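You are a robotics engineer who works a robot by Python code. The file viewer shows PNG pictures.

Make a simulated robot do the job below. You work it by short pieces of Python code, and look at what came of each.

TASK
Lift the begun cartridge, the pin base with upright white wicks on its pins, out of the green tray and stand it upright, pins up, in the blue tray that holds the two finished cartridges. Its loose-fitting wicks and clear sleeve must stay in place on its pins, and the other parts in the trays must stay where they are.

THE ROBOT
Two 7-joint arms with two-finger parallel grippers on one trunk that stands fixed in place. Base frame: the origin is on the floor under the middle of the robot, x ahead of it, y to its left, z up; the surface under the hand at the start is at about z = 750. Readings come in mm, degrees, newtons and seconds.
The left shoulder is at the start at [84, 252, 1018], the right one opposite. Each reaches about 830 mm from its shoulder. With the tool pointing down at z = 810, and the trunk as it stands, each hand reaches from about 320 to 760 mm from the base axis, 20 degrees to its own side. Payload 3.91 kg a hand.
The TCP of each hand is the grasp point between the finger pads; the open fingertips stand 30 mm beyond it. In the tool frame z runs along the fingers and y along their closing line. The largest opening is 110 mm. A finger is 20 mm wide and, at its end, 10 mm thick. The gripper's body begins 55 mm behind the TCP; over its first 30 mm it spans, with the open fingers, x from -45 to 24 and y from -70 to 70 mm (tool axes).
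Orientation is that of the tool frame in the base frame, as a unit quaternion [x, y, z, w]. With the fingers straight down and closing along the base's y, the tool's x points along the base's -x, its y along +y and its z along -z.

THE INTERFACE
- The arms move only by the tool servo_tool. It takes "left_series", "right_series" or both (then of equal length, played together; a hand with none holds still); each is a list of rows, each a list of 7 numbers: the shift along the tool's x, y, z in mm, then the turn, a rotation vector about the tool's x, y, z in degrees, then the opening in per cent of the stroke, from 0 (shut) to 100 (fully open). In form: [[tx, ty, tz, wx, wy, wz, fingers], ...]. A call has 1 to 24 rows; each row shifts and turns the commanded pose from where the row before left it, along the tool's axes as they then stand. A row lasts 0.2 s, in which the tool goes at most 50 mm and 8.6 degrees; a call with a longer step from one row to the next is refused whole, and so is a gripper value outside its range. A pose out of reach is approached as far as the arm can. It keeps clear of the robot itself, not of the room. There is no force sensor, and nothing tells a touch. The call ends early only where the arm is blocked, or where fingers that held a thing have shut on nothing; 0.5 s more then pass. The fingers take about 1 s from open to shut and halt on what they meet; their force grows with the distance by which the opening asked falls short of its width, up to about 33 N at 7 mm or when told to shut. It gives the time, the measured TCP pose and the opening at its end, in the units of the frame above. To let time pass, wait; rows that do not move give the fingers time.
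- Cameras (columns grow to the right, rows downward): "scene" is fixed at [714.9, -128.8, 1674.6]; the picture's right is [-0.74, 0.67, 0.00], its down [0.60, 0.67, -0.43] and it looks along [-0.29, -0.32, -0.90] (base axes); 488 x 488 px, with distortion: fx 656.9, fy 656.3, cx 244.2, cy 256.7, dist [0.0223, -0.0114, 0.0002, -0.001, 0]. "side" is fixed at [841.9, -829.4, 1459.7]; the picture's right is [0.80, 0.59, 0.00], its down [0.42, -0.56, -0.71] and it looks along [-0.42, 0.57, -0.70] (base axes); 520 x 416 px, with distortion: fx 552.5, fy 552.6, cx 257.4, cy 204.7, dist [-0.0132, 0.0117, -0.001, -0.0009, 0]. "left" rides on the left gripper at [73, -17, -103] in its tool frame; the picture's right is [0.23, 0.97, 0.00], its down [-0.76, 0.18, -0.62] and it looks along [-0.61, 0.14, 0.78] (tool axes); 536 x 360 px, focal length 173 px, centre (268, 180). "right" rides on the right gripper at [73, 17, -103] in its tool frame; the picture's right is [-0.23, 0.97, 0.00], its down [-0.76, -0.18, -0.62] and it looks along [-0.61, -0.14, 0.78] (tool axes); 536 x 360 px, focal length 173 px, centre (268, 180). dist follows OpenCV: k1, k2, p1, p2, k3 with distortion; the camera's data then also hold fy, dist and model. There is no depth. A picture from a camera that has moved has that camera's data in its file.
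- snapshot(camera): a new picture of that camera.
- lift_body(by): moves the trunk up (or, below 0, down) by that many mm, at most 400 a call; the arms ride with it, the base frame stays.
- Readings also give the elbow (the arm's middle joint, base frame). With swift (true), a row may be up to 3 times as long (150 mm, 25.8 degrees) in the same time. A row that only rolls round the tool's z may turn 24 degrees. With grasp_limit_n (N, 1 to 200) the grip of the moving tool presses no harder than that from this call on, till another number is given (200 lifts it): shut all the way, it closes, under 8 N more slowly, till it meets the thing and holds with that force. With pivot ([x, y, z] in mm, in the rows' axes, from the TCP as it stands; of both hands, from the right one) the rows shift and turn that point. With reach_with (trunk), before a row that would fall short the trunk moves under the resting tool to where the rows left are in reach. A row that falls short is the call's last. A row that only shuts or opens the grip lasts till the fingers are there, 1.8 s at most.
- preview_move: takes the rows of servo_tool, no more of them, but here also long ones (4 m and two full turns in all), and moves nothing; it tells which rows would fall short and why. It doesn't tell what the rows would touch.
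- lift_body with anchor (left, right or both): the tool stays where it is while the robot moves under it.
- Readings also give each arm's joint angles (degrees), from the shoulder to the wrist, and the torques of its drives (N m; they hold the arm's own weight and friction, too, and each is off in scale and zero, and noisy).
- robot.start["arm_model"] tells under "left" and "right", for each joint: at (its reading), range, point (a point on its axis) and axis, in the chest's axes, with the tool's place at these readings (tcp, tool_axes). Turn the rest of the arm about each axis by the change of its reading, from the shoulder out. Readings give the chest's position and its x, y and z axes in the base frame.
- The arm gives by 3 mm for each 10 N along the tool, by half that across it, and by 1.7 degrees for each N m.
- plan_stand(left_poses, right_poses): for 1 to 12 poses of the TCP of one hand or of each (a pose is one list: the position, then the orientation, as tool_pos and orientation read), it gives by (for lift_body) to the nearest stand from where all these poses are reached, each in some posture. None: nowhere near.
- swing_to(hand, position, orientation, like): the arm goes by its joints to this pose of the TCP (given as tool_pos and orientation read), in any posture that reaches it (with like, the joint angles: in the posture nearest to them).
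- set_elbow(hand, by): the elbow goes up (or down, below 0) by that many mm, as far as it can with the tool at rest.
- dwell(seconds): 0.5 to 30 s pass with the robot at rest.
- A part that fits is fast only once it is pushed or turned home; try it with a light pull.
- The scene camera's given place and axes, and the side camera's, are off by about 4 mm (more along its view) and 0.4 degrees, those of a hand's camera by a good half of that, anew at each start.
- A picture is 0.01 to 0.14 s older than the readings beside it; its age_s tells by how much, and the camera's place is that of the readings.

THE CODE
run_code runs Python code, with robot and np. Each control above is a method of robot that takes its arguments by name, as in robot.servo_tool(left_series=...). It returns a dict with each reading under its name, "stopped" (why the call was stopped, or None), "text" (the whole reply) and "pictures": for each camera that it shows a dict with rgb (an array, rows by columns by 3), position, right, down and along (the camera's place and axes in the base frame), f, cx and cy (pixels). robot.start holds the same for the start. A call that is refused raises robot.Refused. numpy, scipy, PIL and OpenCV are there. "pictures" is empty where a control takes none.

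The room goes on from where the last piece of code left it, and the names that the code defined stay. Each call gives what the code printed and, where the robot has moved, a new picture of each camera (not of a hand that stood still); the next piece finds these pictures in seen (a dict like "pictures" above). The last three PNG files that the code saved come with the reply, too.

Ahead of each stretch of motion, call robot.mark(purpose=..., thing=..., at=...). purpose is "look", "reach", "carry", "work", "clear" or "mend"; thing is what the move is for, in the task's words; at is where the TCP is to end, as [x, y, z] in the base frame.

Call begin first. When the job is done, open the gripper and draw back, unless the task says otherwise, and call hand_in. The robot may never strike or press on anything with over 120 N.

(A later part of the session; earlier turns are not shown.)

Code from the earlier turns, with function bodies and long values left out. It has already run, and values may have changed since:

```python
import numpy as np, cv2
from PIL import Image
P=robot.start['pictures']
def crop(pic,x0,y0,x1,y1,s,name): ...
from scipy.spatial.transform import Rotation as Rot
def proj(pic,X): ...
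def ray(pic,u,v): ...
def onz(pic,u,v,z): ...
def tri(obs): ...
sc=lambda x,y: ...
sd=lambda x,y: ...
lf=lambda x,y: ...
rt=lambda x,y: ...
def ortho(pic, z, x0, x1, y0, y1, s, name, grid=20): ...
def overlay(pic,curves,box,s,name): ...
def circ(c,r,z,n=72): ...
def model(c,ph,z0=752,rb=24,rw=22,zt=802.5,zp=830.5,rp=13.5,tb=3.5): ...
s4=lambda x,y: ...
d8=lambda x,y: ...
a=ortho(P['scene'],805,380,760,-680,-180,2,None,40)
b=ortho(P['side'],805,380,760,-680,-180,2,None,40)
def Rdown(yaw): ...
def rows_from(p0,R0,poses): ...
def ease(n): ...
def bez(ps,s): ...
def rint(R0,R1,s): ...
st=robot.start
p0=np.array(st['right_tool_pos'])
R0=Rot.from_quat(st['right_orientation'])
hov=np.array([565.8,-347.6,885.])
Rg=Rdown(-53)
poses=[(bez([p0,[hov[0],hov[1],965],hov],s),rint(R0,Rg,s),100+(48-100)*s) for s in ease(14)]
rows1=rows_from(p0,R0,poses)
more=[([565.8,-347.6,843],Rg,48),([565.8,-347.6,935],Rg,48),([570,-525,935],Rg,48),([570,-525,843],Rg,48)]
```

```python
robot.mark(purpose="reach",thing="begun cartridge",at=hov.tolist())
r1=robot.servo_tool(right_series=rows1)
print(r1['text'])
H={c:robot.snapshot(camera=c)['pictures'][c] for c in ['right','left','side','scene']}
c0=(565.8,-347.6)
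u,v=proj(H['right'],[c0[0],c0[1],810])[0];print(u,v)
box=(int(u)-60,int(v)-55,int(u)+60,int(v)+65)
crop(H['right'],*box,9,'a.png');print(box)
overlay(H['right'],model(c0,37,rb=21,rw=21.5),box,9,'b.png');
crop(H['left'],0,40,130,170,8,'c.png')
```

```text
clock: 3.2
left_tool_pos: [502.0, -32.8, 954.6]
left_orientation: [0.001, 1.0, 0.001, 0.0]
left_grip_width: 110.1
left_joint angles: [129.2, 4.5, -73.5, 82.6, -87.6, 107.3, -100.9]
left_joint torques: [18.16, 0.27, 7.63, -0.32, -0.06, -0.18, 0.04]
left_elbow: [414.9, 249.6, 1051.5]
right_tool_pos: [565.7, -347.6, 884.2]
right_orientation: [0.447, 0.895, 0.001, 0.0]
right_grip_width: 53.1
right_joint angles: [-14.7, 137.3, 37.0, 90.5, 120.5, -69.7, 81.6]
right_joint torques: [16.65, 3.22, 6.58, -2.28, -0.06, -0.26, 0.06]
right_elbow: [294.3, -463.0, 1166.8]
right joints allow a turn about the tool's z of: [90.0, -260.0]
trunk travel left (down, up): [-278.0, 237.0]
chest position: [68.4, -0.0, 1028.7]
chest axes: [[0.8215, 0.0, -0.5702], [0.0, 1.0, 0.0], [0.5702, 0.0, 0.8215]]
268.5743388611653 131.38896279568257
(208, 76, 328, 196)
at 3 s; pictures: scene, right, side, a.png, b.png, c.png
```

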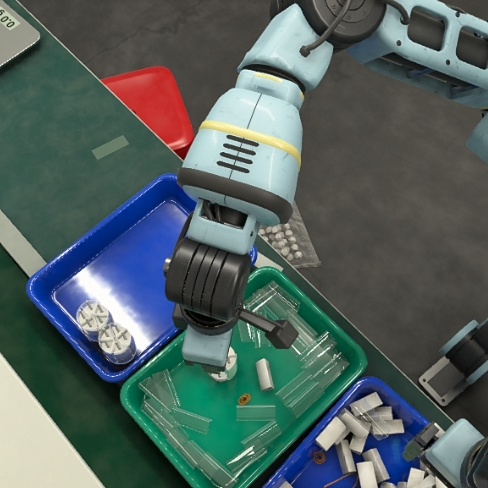

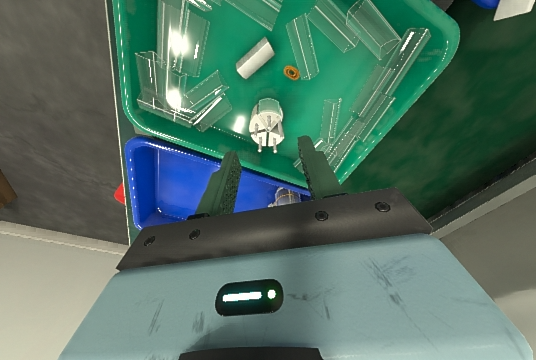

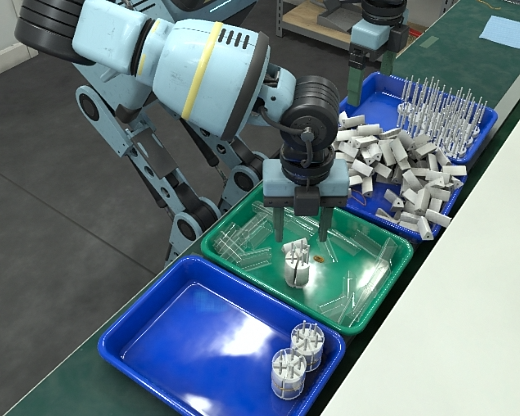

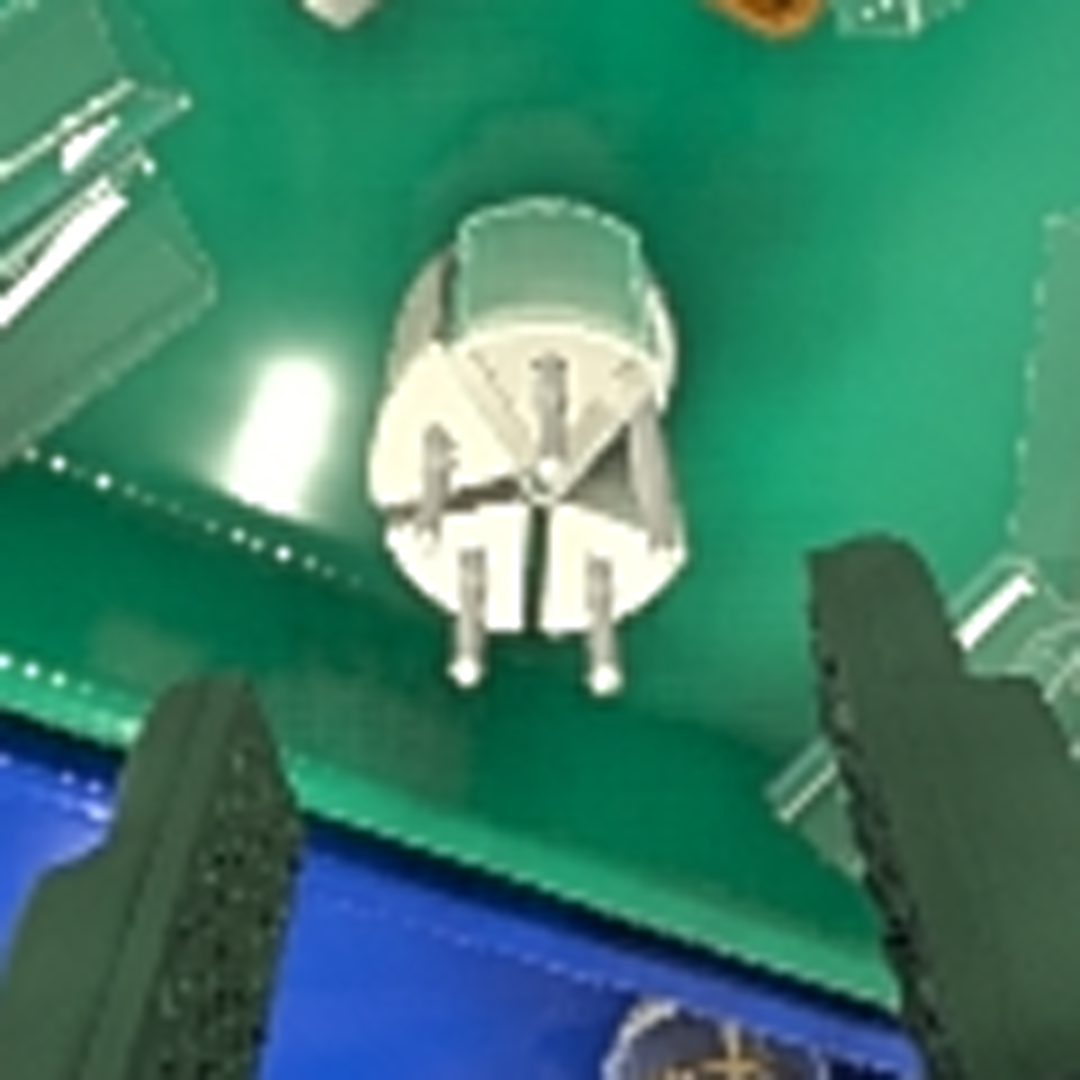

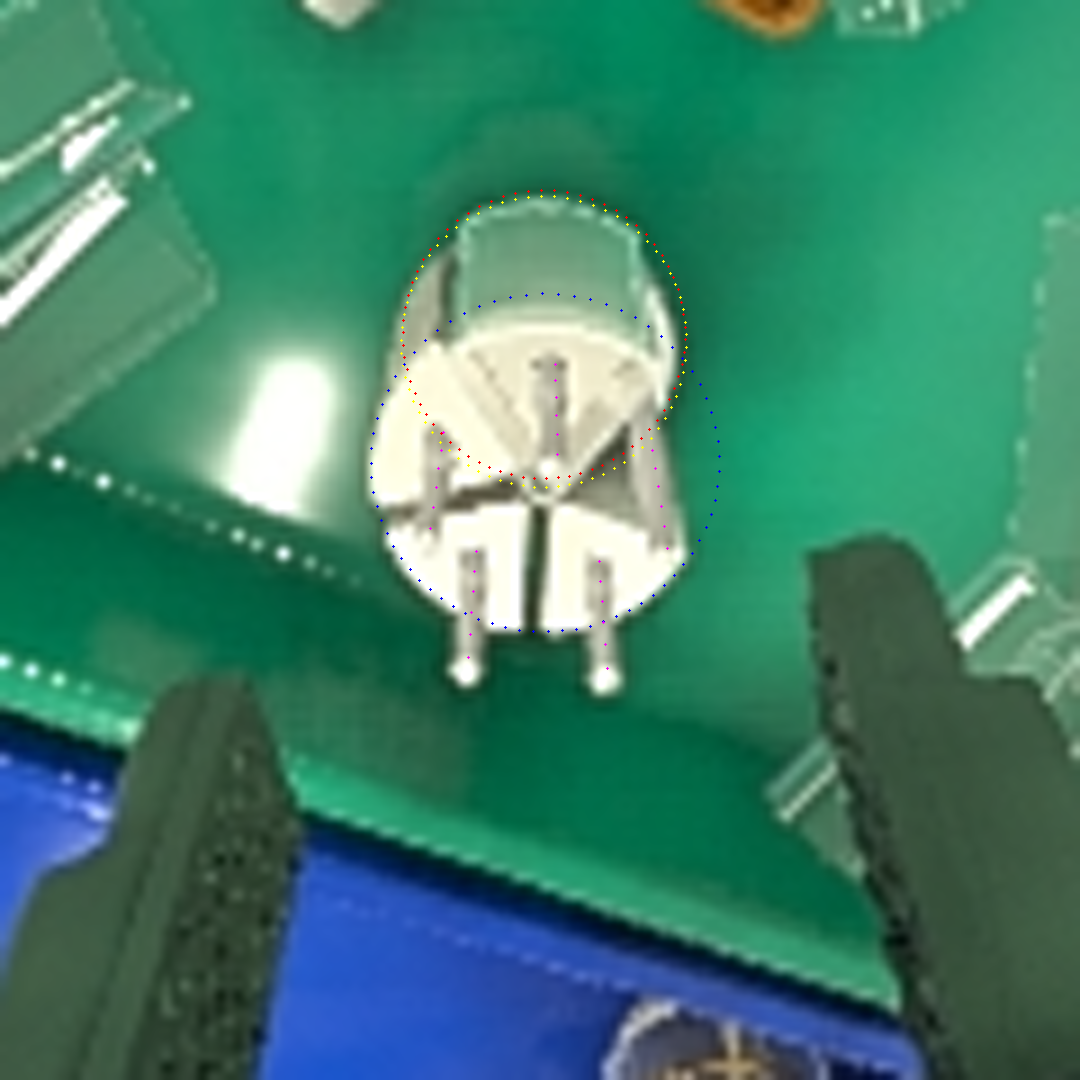

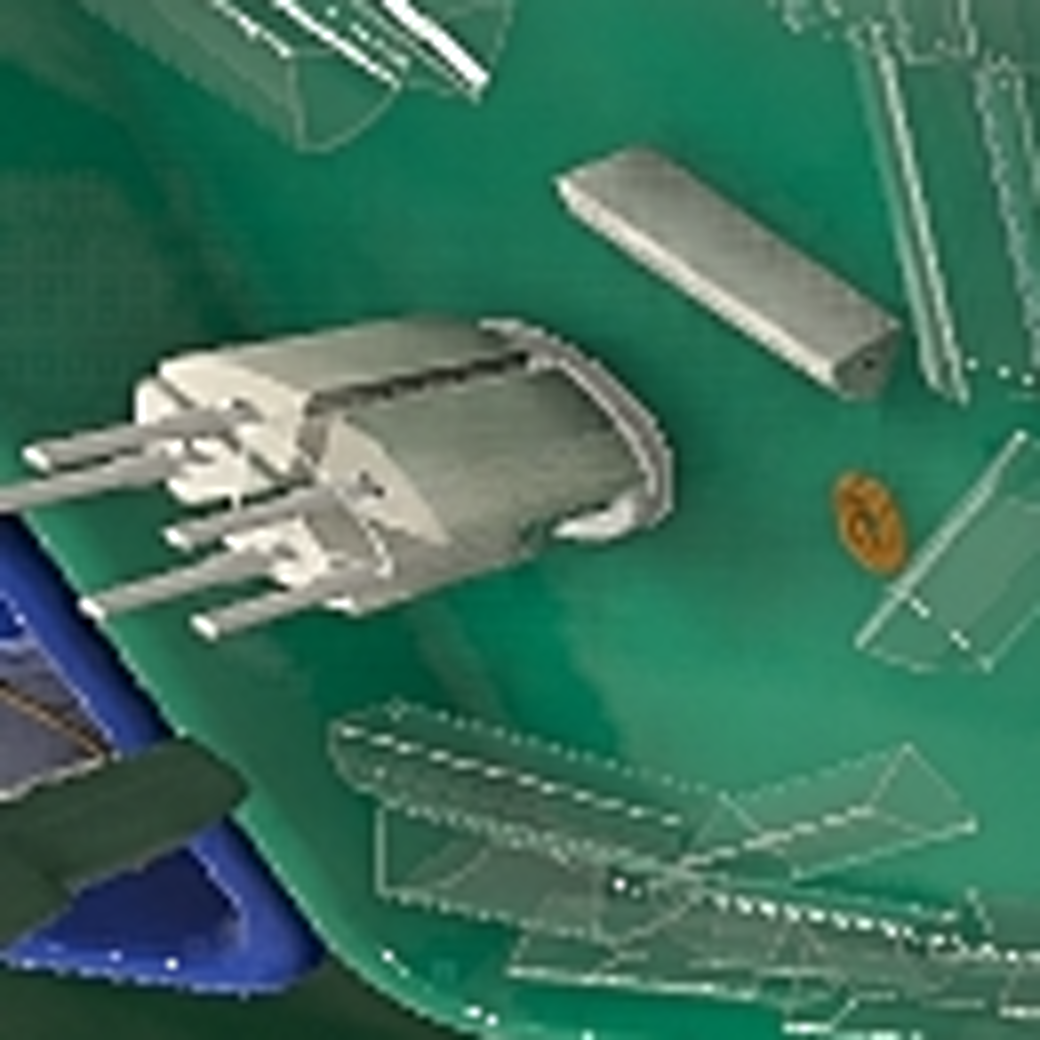

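```python
def seg(a,b,n=12): return np.linspace(a,b,n)
def fingers(r,L=25):
    p=np.array(r['right_tool_pos']);R=Rot.from_quat(r['right_orientation']);w=r['right_grip_width']/2
    out=[]
    for sgn in(1,-1):
        c=[np.array([10,sgn*w,30.]),np.array([-10,sgn*w,30.]),np.array([-10,sgn*(w+10),30.]),np.array([10,sgn*(w+10),30.])]
        for i in range(4):
            out.append((p+R.apply(seg(c[i],c[(i+1)%4])),(255,0,0)))
            out.append((p+R.apply(seg(c[i],c[i]-[0,0,L])),(255,255,0)))
    return out
overlay(H['right'],fingers(r1),(200,120,340,200),8,'a.png')
overlay(H['side'],fingers(r1)+model(c0,37,rb=21,rw=21.5),(255,200,345,300),10,'b.png')
overlay(P['right'],fingers(robot.start),(170,110,390,200),5,'c.png');
h9=lambda x,y:(H['right'],208+x/9,76+y/9)
tips={'A':(548,468),'B':(428,541),'C':(465,672),'D':(604,679),'E':(664,558)}
for k,t in tips.items(): print(k,onz(*h9(*t),830.5).round(1))
print(np.mean([onz(*h9(*t),830.5) for t in tips.values()],0))
for k,l in {'A':(178,535),'B':(37,457),'D':(92,607),'E':(205,627)}.items(): print(k,tri([h9(*tips[k]),lf(*l)]))
```

```text
A [ 561.1 -336.6  830.5]
B [ 552.6 -349.3  830.5]
C [ 562.3 -362.4  830.5]
D [ 577.2 -356.8  830.5]
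E [ 576.8 -340.7  830.5]
[ 566.00666794 -349.177212    830.5       ]
A (array([ 561.5, -336.7,  830. ]), [0.3, 0.3])
B (array([ 552.7, -349. ,  830.9]), [0.1, 0.1])
D (array([ 577.5, -356.7,  830.5]), [0.3, 0.3])
E (array([ 577. , -340.5,  830.7]), [0.3, 0.3])
at 3 s; pictures: a.png, b.png, c.png
```

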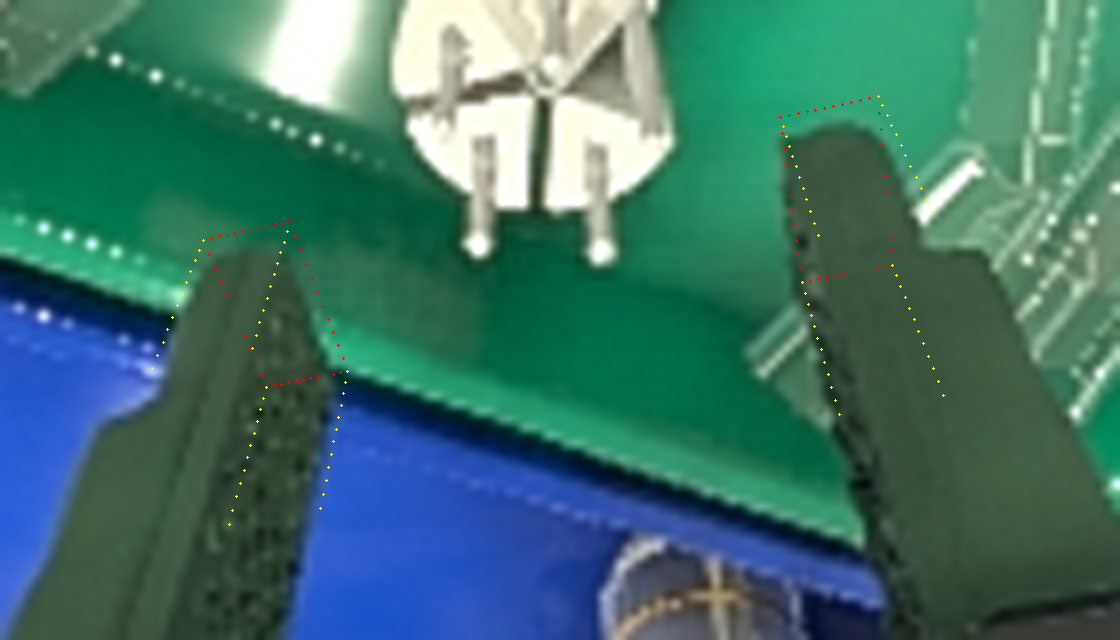

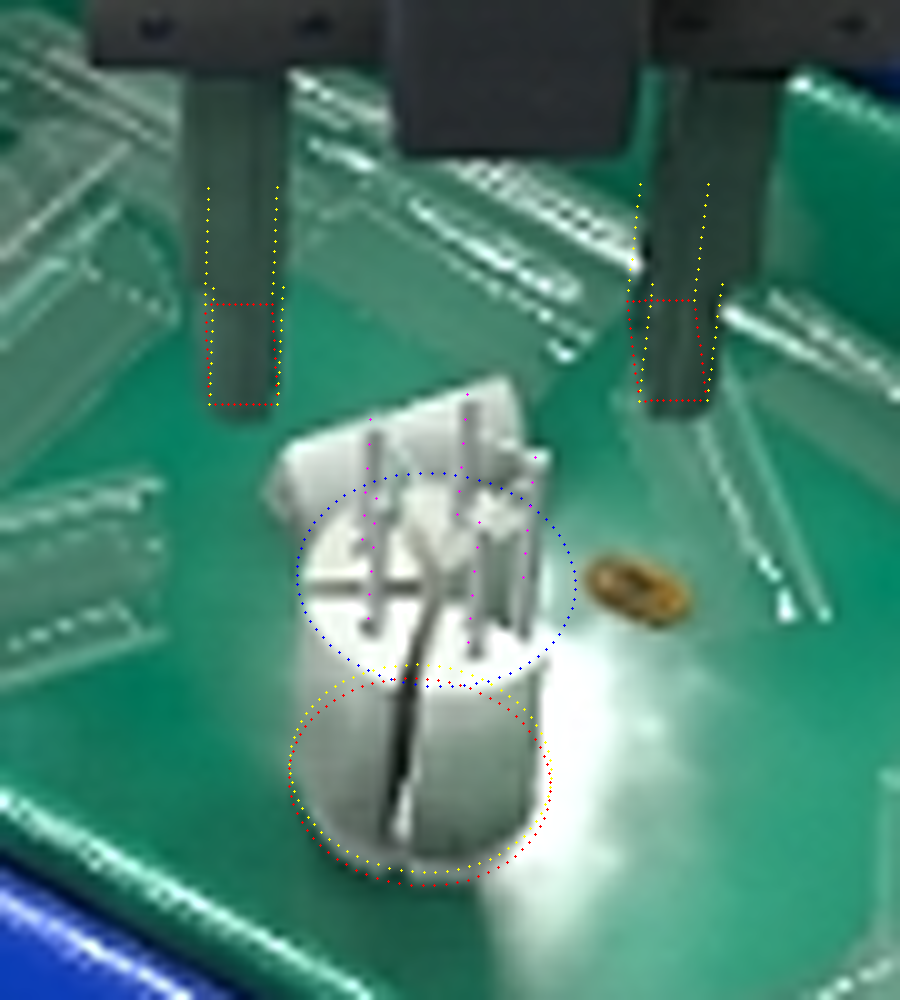

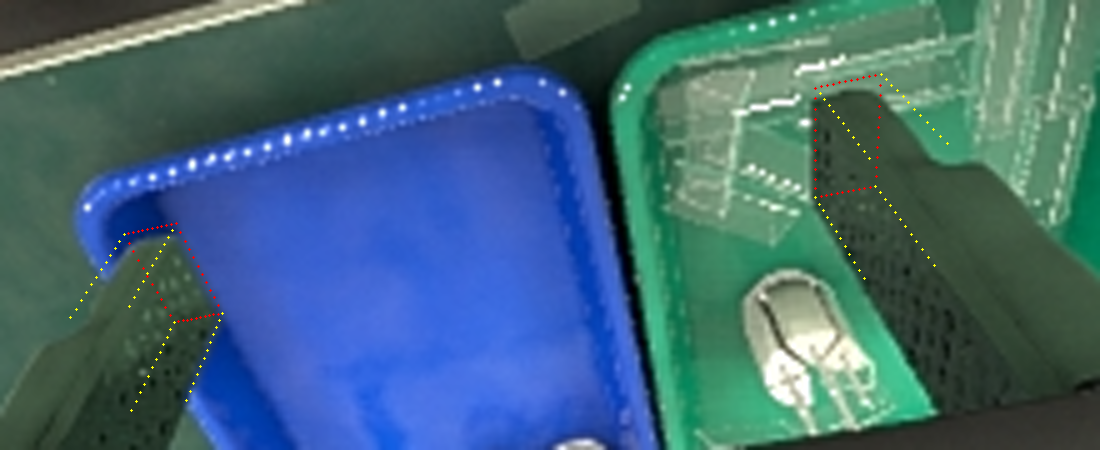

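```python
def cur(r): return np.array(r['right_tool_pos'],float),Rot.from_quat(r['right_orientation'])
Rg2=Rdown(-52);G=np.array([566.9,-347.2,845.])
p,R=cur(r1)
poses=[(bez([p,[G[0],G[1],865],G],s),rint(R,Rg2,s),48+(38-48)*s) for s in ease(6)]
robot.mark(purpose="reach",thing="begun cartridge",at=G.tolist())
r2=robot.servo_tool(right_series=rows_from(p,R,poses))
print(r2['stopped'],r2['right_tool_pos'],r2['right_orientation'],r2['right_grip_width'])
H2={c:robot.snapshot(camera=c)['pictures'][c] for c in ['right','left','side']}
crop(H2['right'],215,100,325,200,10,'a.png')
crop(H2['left'],0,50,110,150,10,'b.png')
crop(H2['side'],255,210,345,300,10,'c.png')
```

```text
None [565.9, -347.2, 846.0] [0.437, 0.899, 0.0, 0.0] 43.1
at 5 s; pictures: scene, right, side, a.png, b.png, c.png
```

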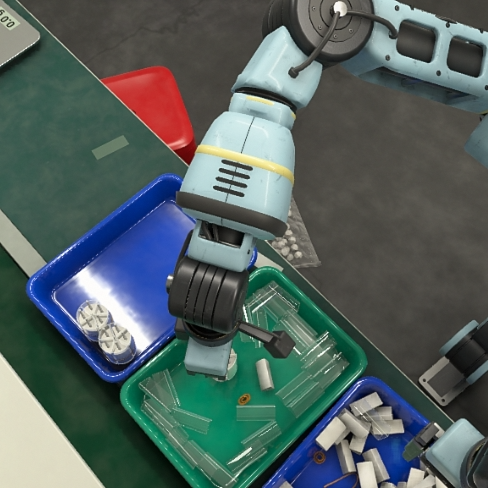

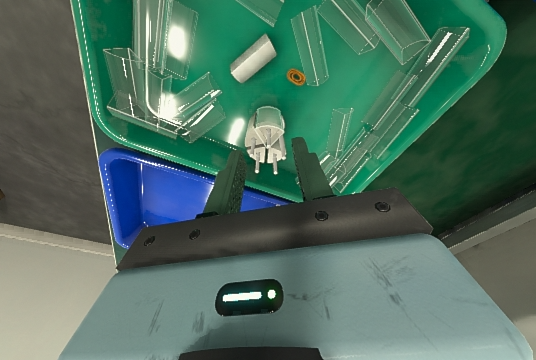

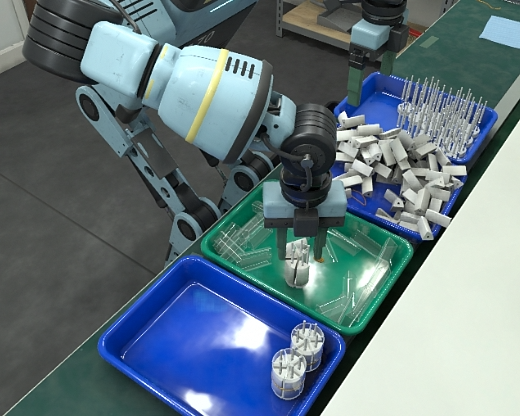

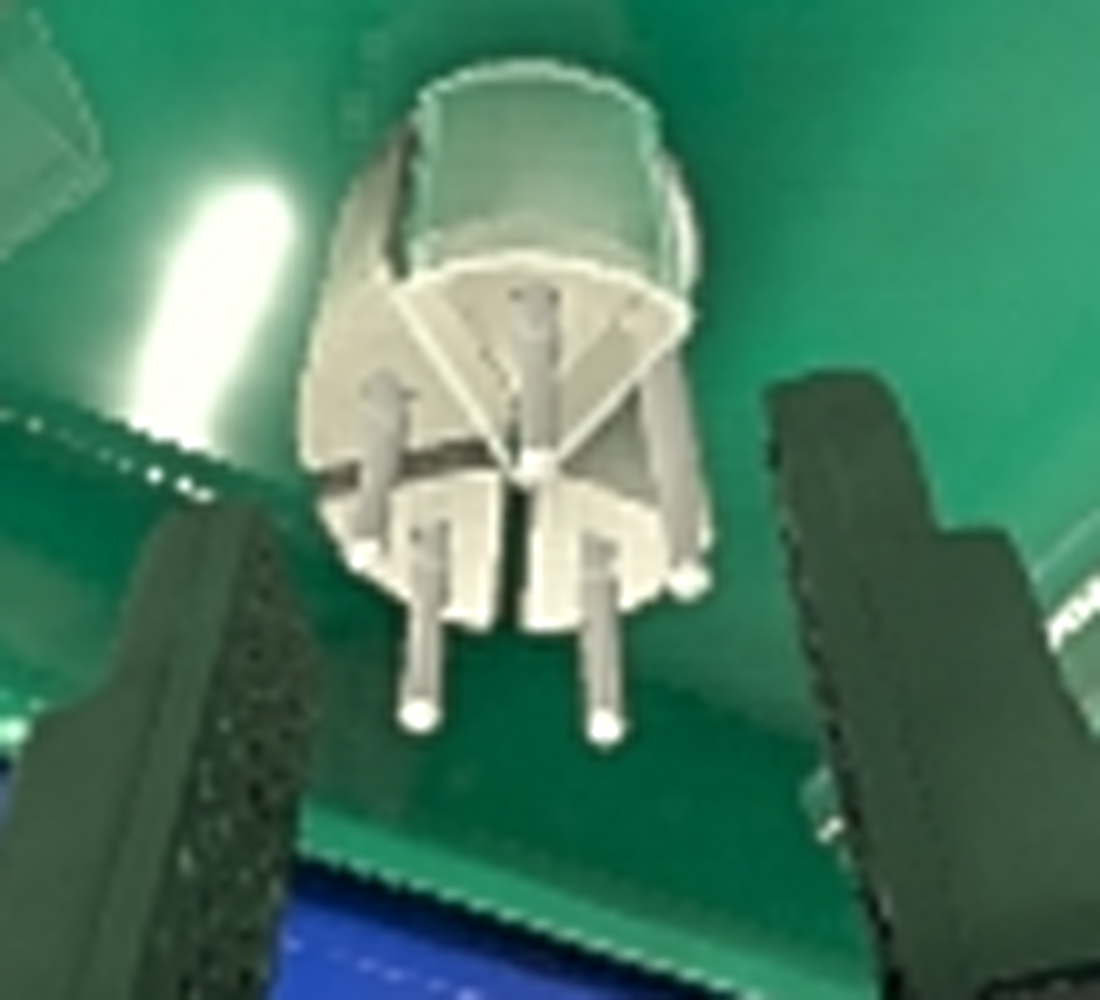

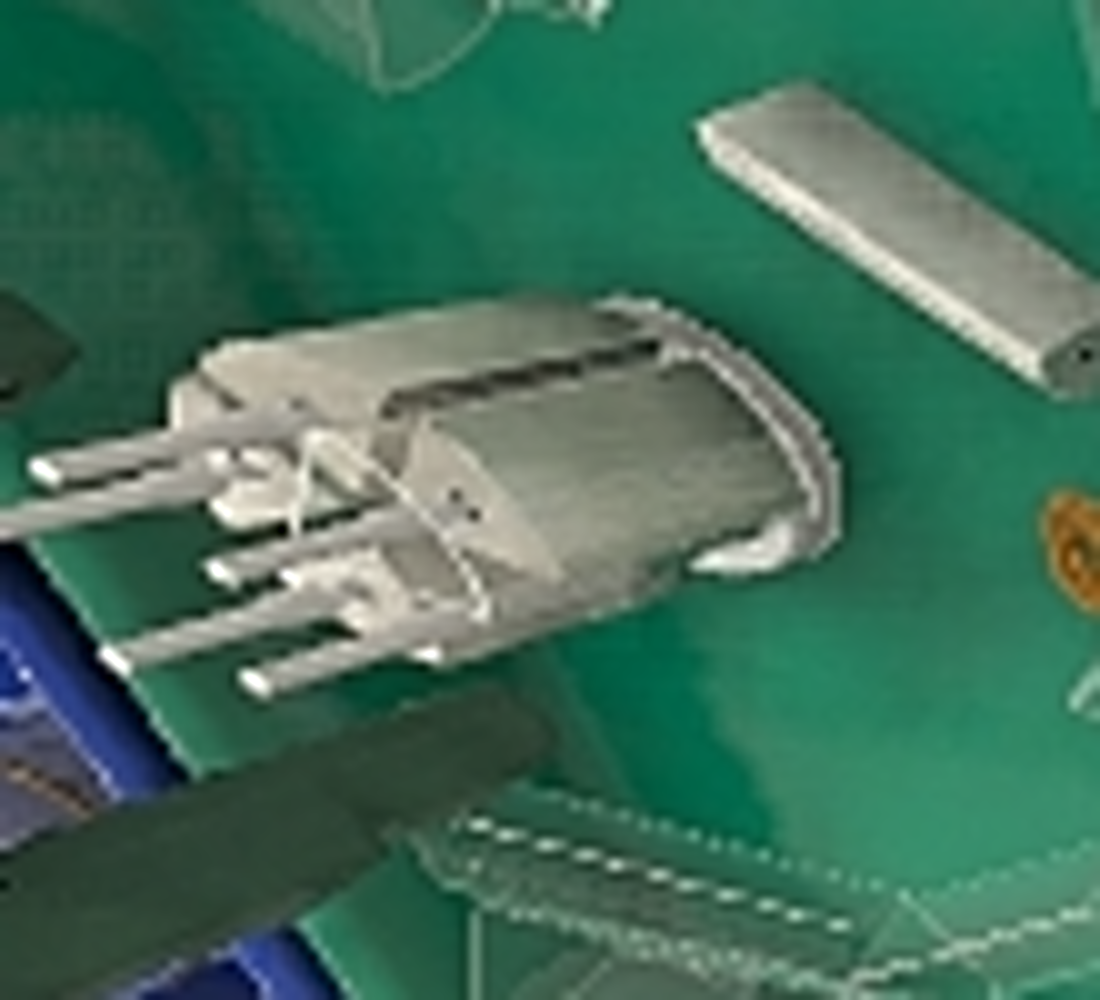

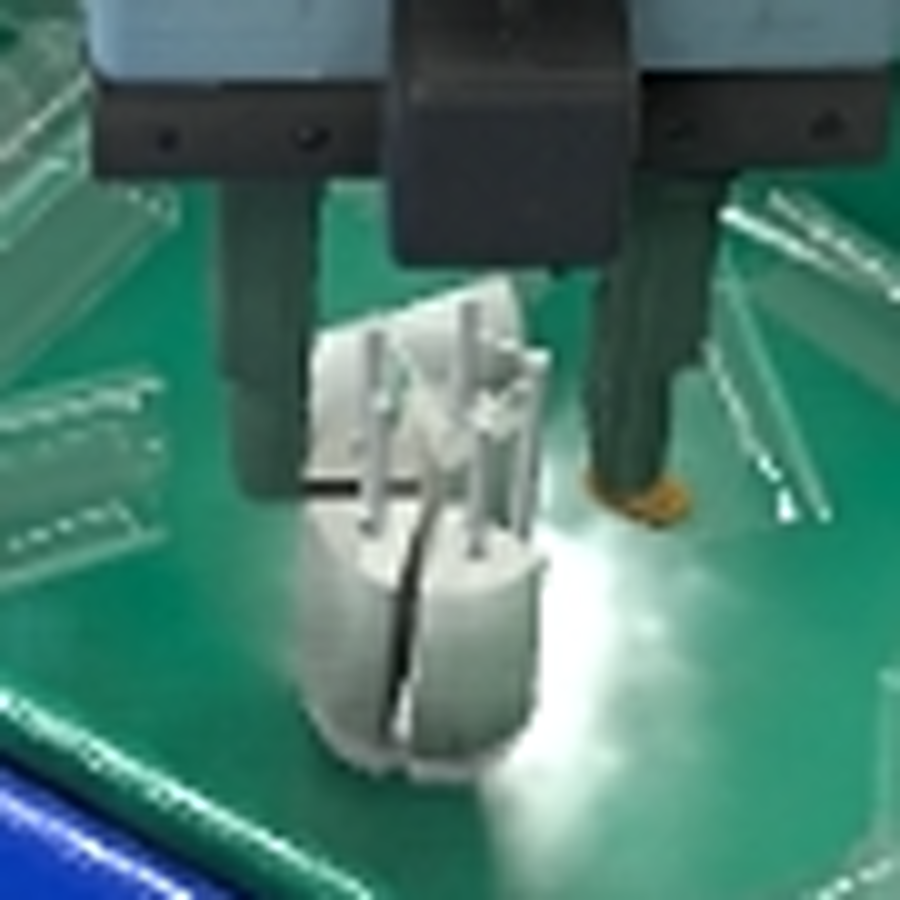

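```python
h10=lambda x,y:(H2['right'],215+x/10,100+y/10)
l10=lambda x,y:(H2['left'],x/10,50+y/10)
p,R=cur(r2)
tt={'A':(535,466),'B':(364,552),'C':(420,714),'D':(605,726),'E':(686,580)}
ll={'A':(218,570),'B':(45,468),'D':(115,659),'E':(256,682)}
for k in tt:
    X=onz(*h10(*tt[k]),830.5);print(k,X.round(1),R.inv().apply(X-p).round(1), tri([h10(*tt[k]),l10(*ll[k])]) if k in ll else '')
for a,b in [((688,312),(487,612)),((393,290),(312,433))]:
    X,e=tri([h10(*a),l10(*b)]);print('sleeve',X,e,R.inv().apply(X-p).round(1))
for n,a in [('L near',(258,497)),('L far',(325,668)),('R near',(766,386))]:
    print(n,R.inv().apply(onz(*h10(*a),p[2]-30)-p).round(1))
overlay(H2['left'],fingers(r2),(0,50,110,150),10,'b.png');
overlay(H2['side'],fingers(r2)+model(c0,38,rb=21,rw=21.5),(255,210,345,300),10,'c.png');
```

```text
A [ 561.4 -337.9  830.5] [10.1  2.2 15.5] (array([ 562.1, -338.3,  829.2]), [0.5, 0.5])
B [ 552.3 -350.5  830.5] [  5.8 -12.7  15.5] (array([ 552.8, -350.7,  829.8]), [0.4, 0.4])
C [ 562.4 -363.2  830.5] [-10.4 -12.6  15.5] 
D [ 577.2 -357.7  830.5] [-15.2   2.4  15.5] (array([ 578.1, -358.2,  829.4]), [0.5, 0.5])
E [ 576.6 -342.   830.5] [-2.5 11.7 15.5] (array([ 577.7, -342.6,  829. ]), [0.5, 0.5])
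sleeve [ 571.5 -328.9  810.5] [0.1, 0.1] [10.9 15.7 35.5]
sleeve [ 548.6 -336.2  813.2] [0.8, 0.8] [19.3 -6.8 32.8]
L near [  5.3 -23.6  30. ]
L far [-13.1 -23.3  30. ]
R near [ 5.5 20.9 30. ]
at 5 s; pictures: b.png, c.png
```

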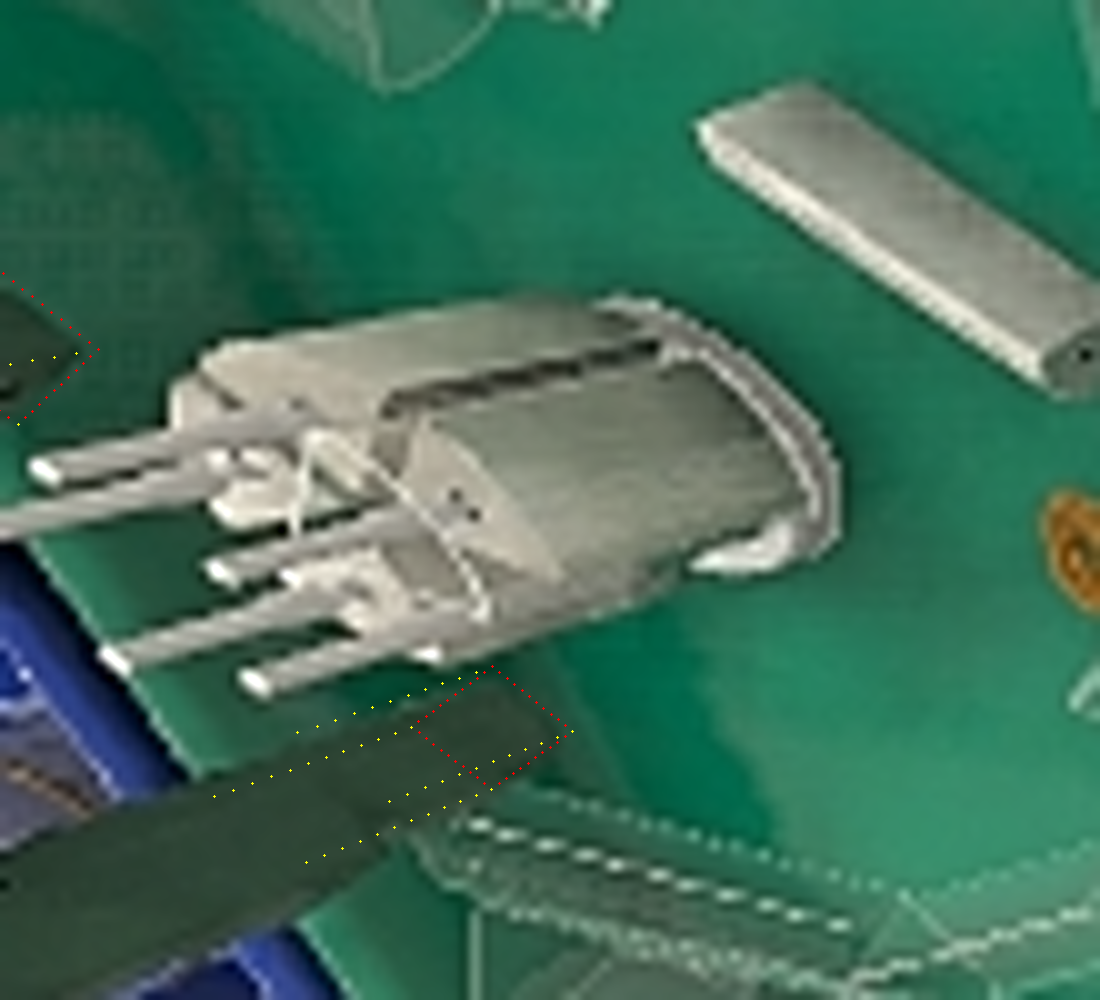

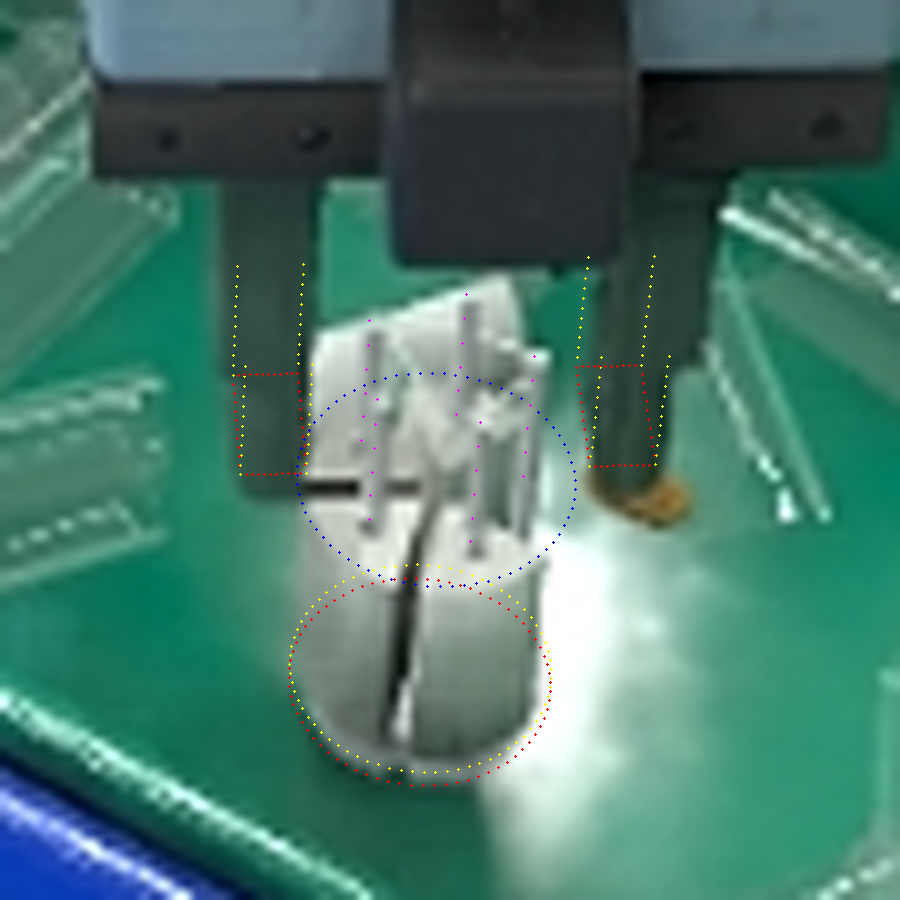

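```python
robot.mark(purpose="reach",thing="begun cartridge",at=(p+R.apply([1.2,0.7,0])).round(1).tolist())
r3=robot.servo_tool(right_series=[[1.2,0.7,0,0,0,0,32],[0,0,0,0,0,0,0]],grasp_limit_n=7.5)
print(r3['stopped'],r3['right_tool_pos'],r3['right_orientation'],r3['right_grip_width'])
H3={c:robot.snapshot(camera=c)['pictures'][c] for c in ['right','left','side']}
crop(H3['right'],215,100,325,200,10,'a.png')
crop(H3['left'],0,50,110,150,10,'b.png')
crop(H3['side'],255,210,345,300,10,'c.png')
```

```text
None [566.1, -344.2, 846.3] [0.437, 0.899, 0.0, 0.0] 26.6
at 6 s; pictures: scene, right, side, a.png, b.png, c.png
```

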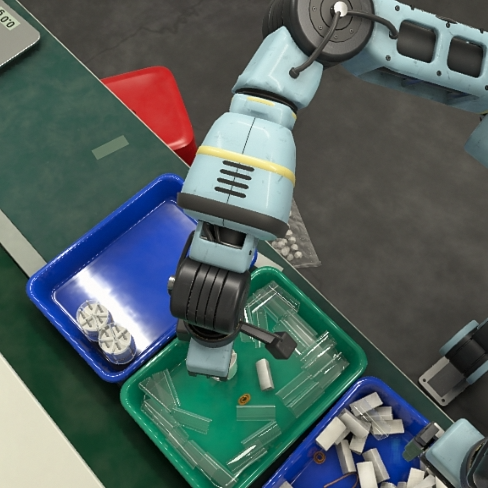

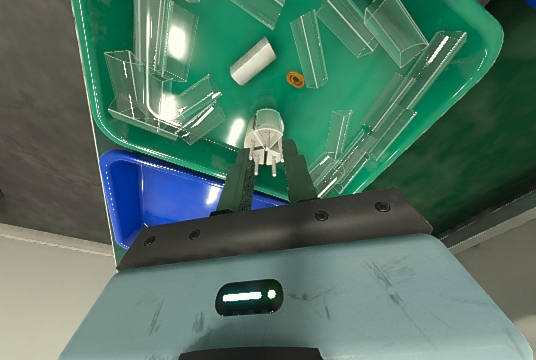

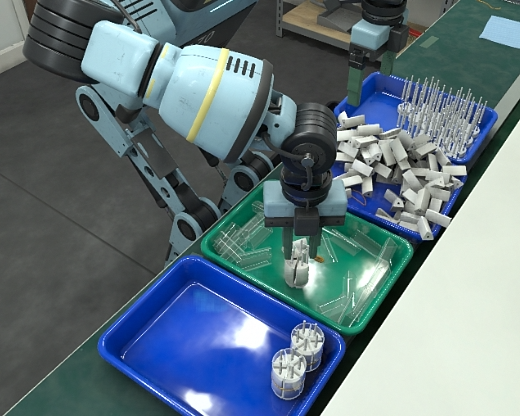

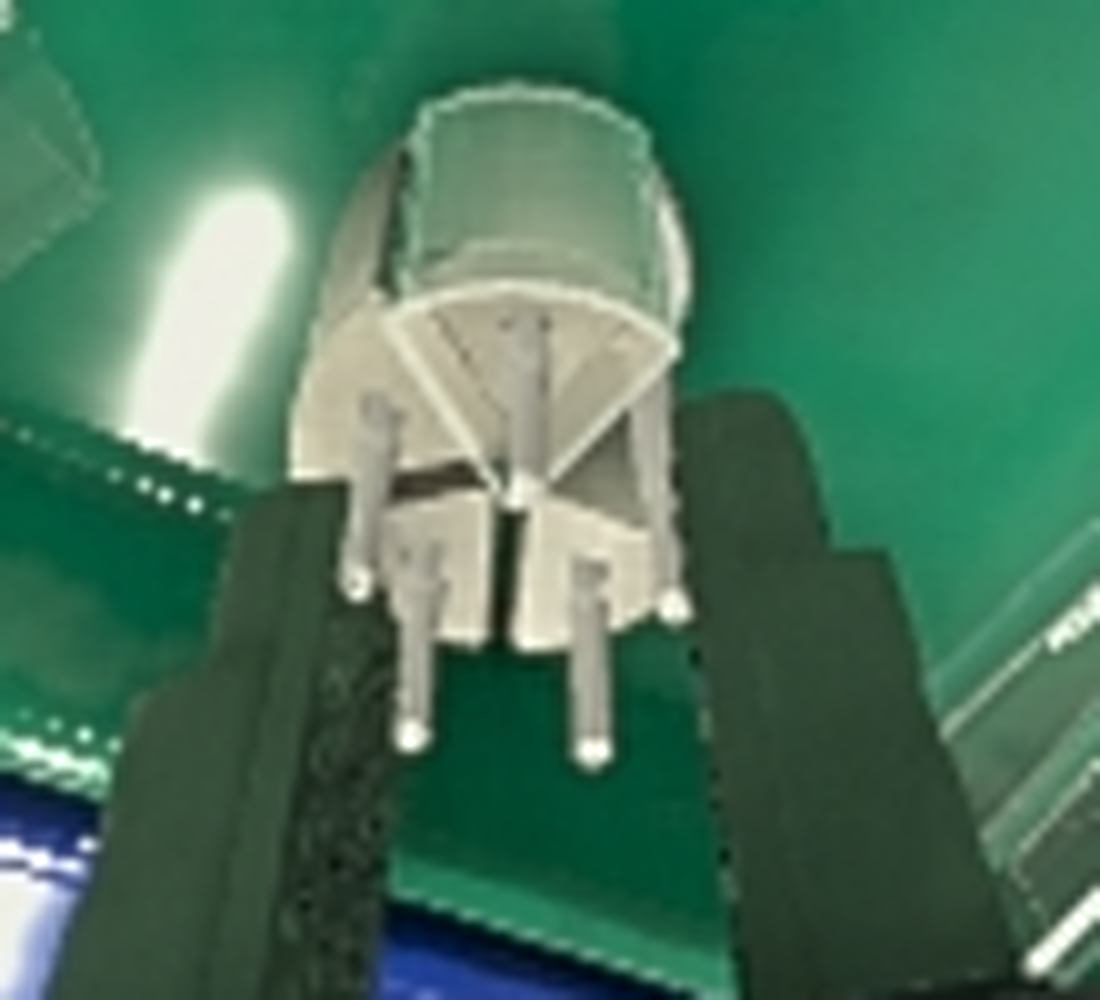

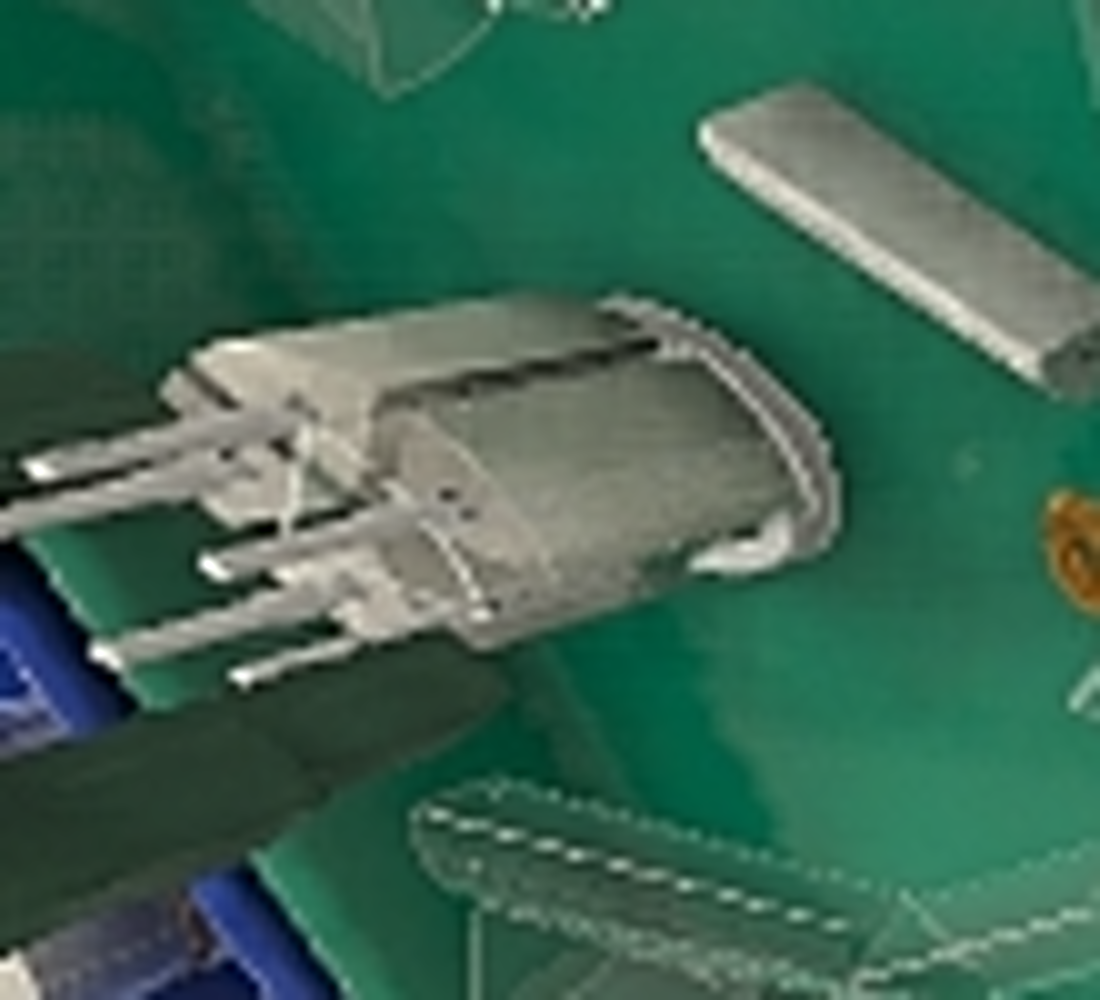

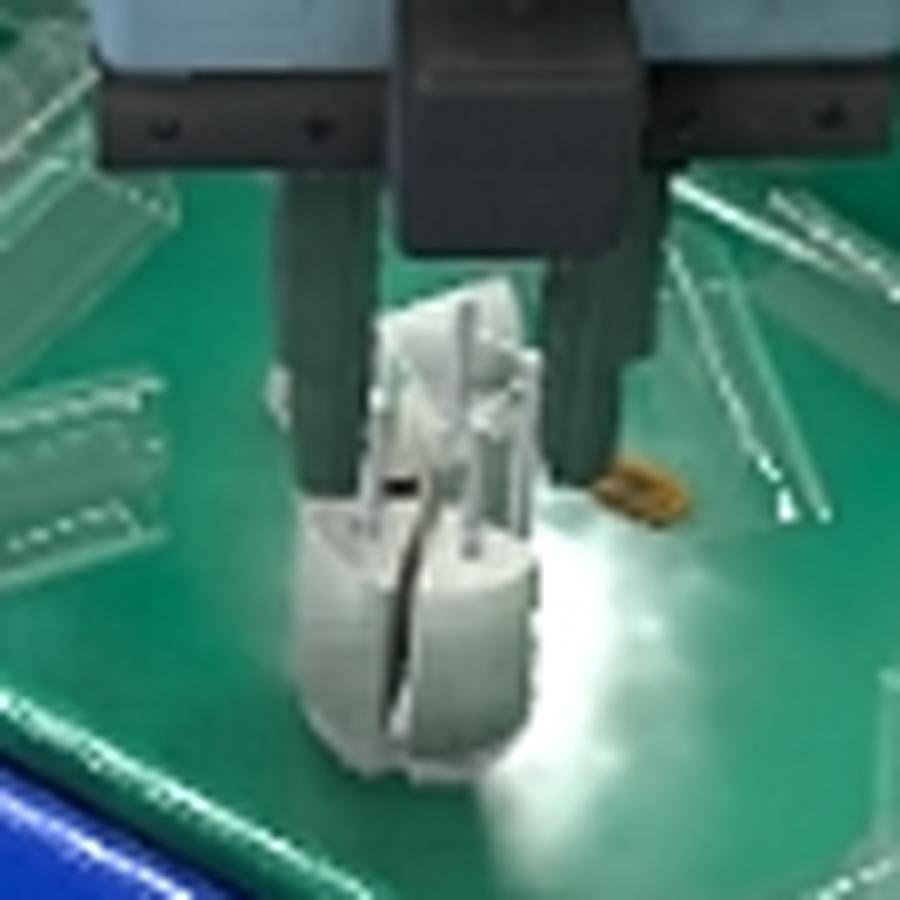

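```python
p3,R3=cur(r3)
top=p3+[0,0,78]
poses=[(p3+(top-p3)*s,R3,0) for s in ease(9)]
robot.mark(purpose="carry",thing="begun cartridge",at=top.round(1).tolist())
r4=robot.servo_tool(right_series=rows_from(p3,R3,poses))
print(r4['stopped'],r4['right_tool_pos'],r4['right_orientation'],r4['right_grip_width'])
H4={c:robot.snapshot(camera=c)['pictures'][c] for c in ['right','left','side']}
crop(H4['right'],215,100,325,200,10,'a.png')
crop(H4['left'],0,50,110,150,10,'b.png')
crop(H4['side'],255,180,355,300,8,'c.png')
```

```text
None [566.9, -345.2, 924.5] [0.437, 0.899, 0.0, 0.0] 26.6
at 8 s; pictures: scene, right, side, a.png, b.png, c.png
```

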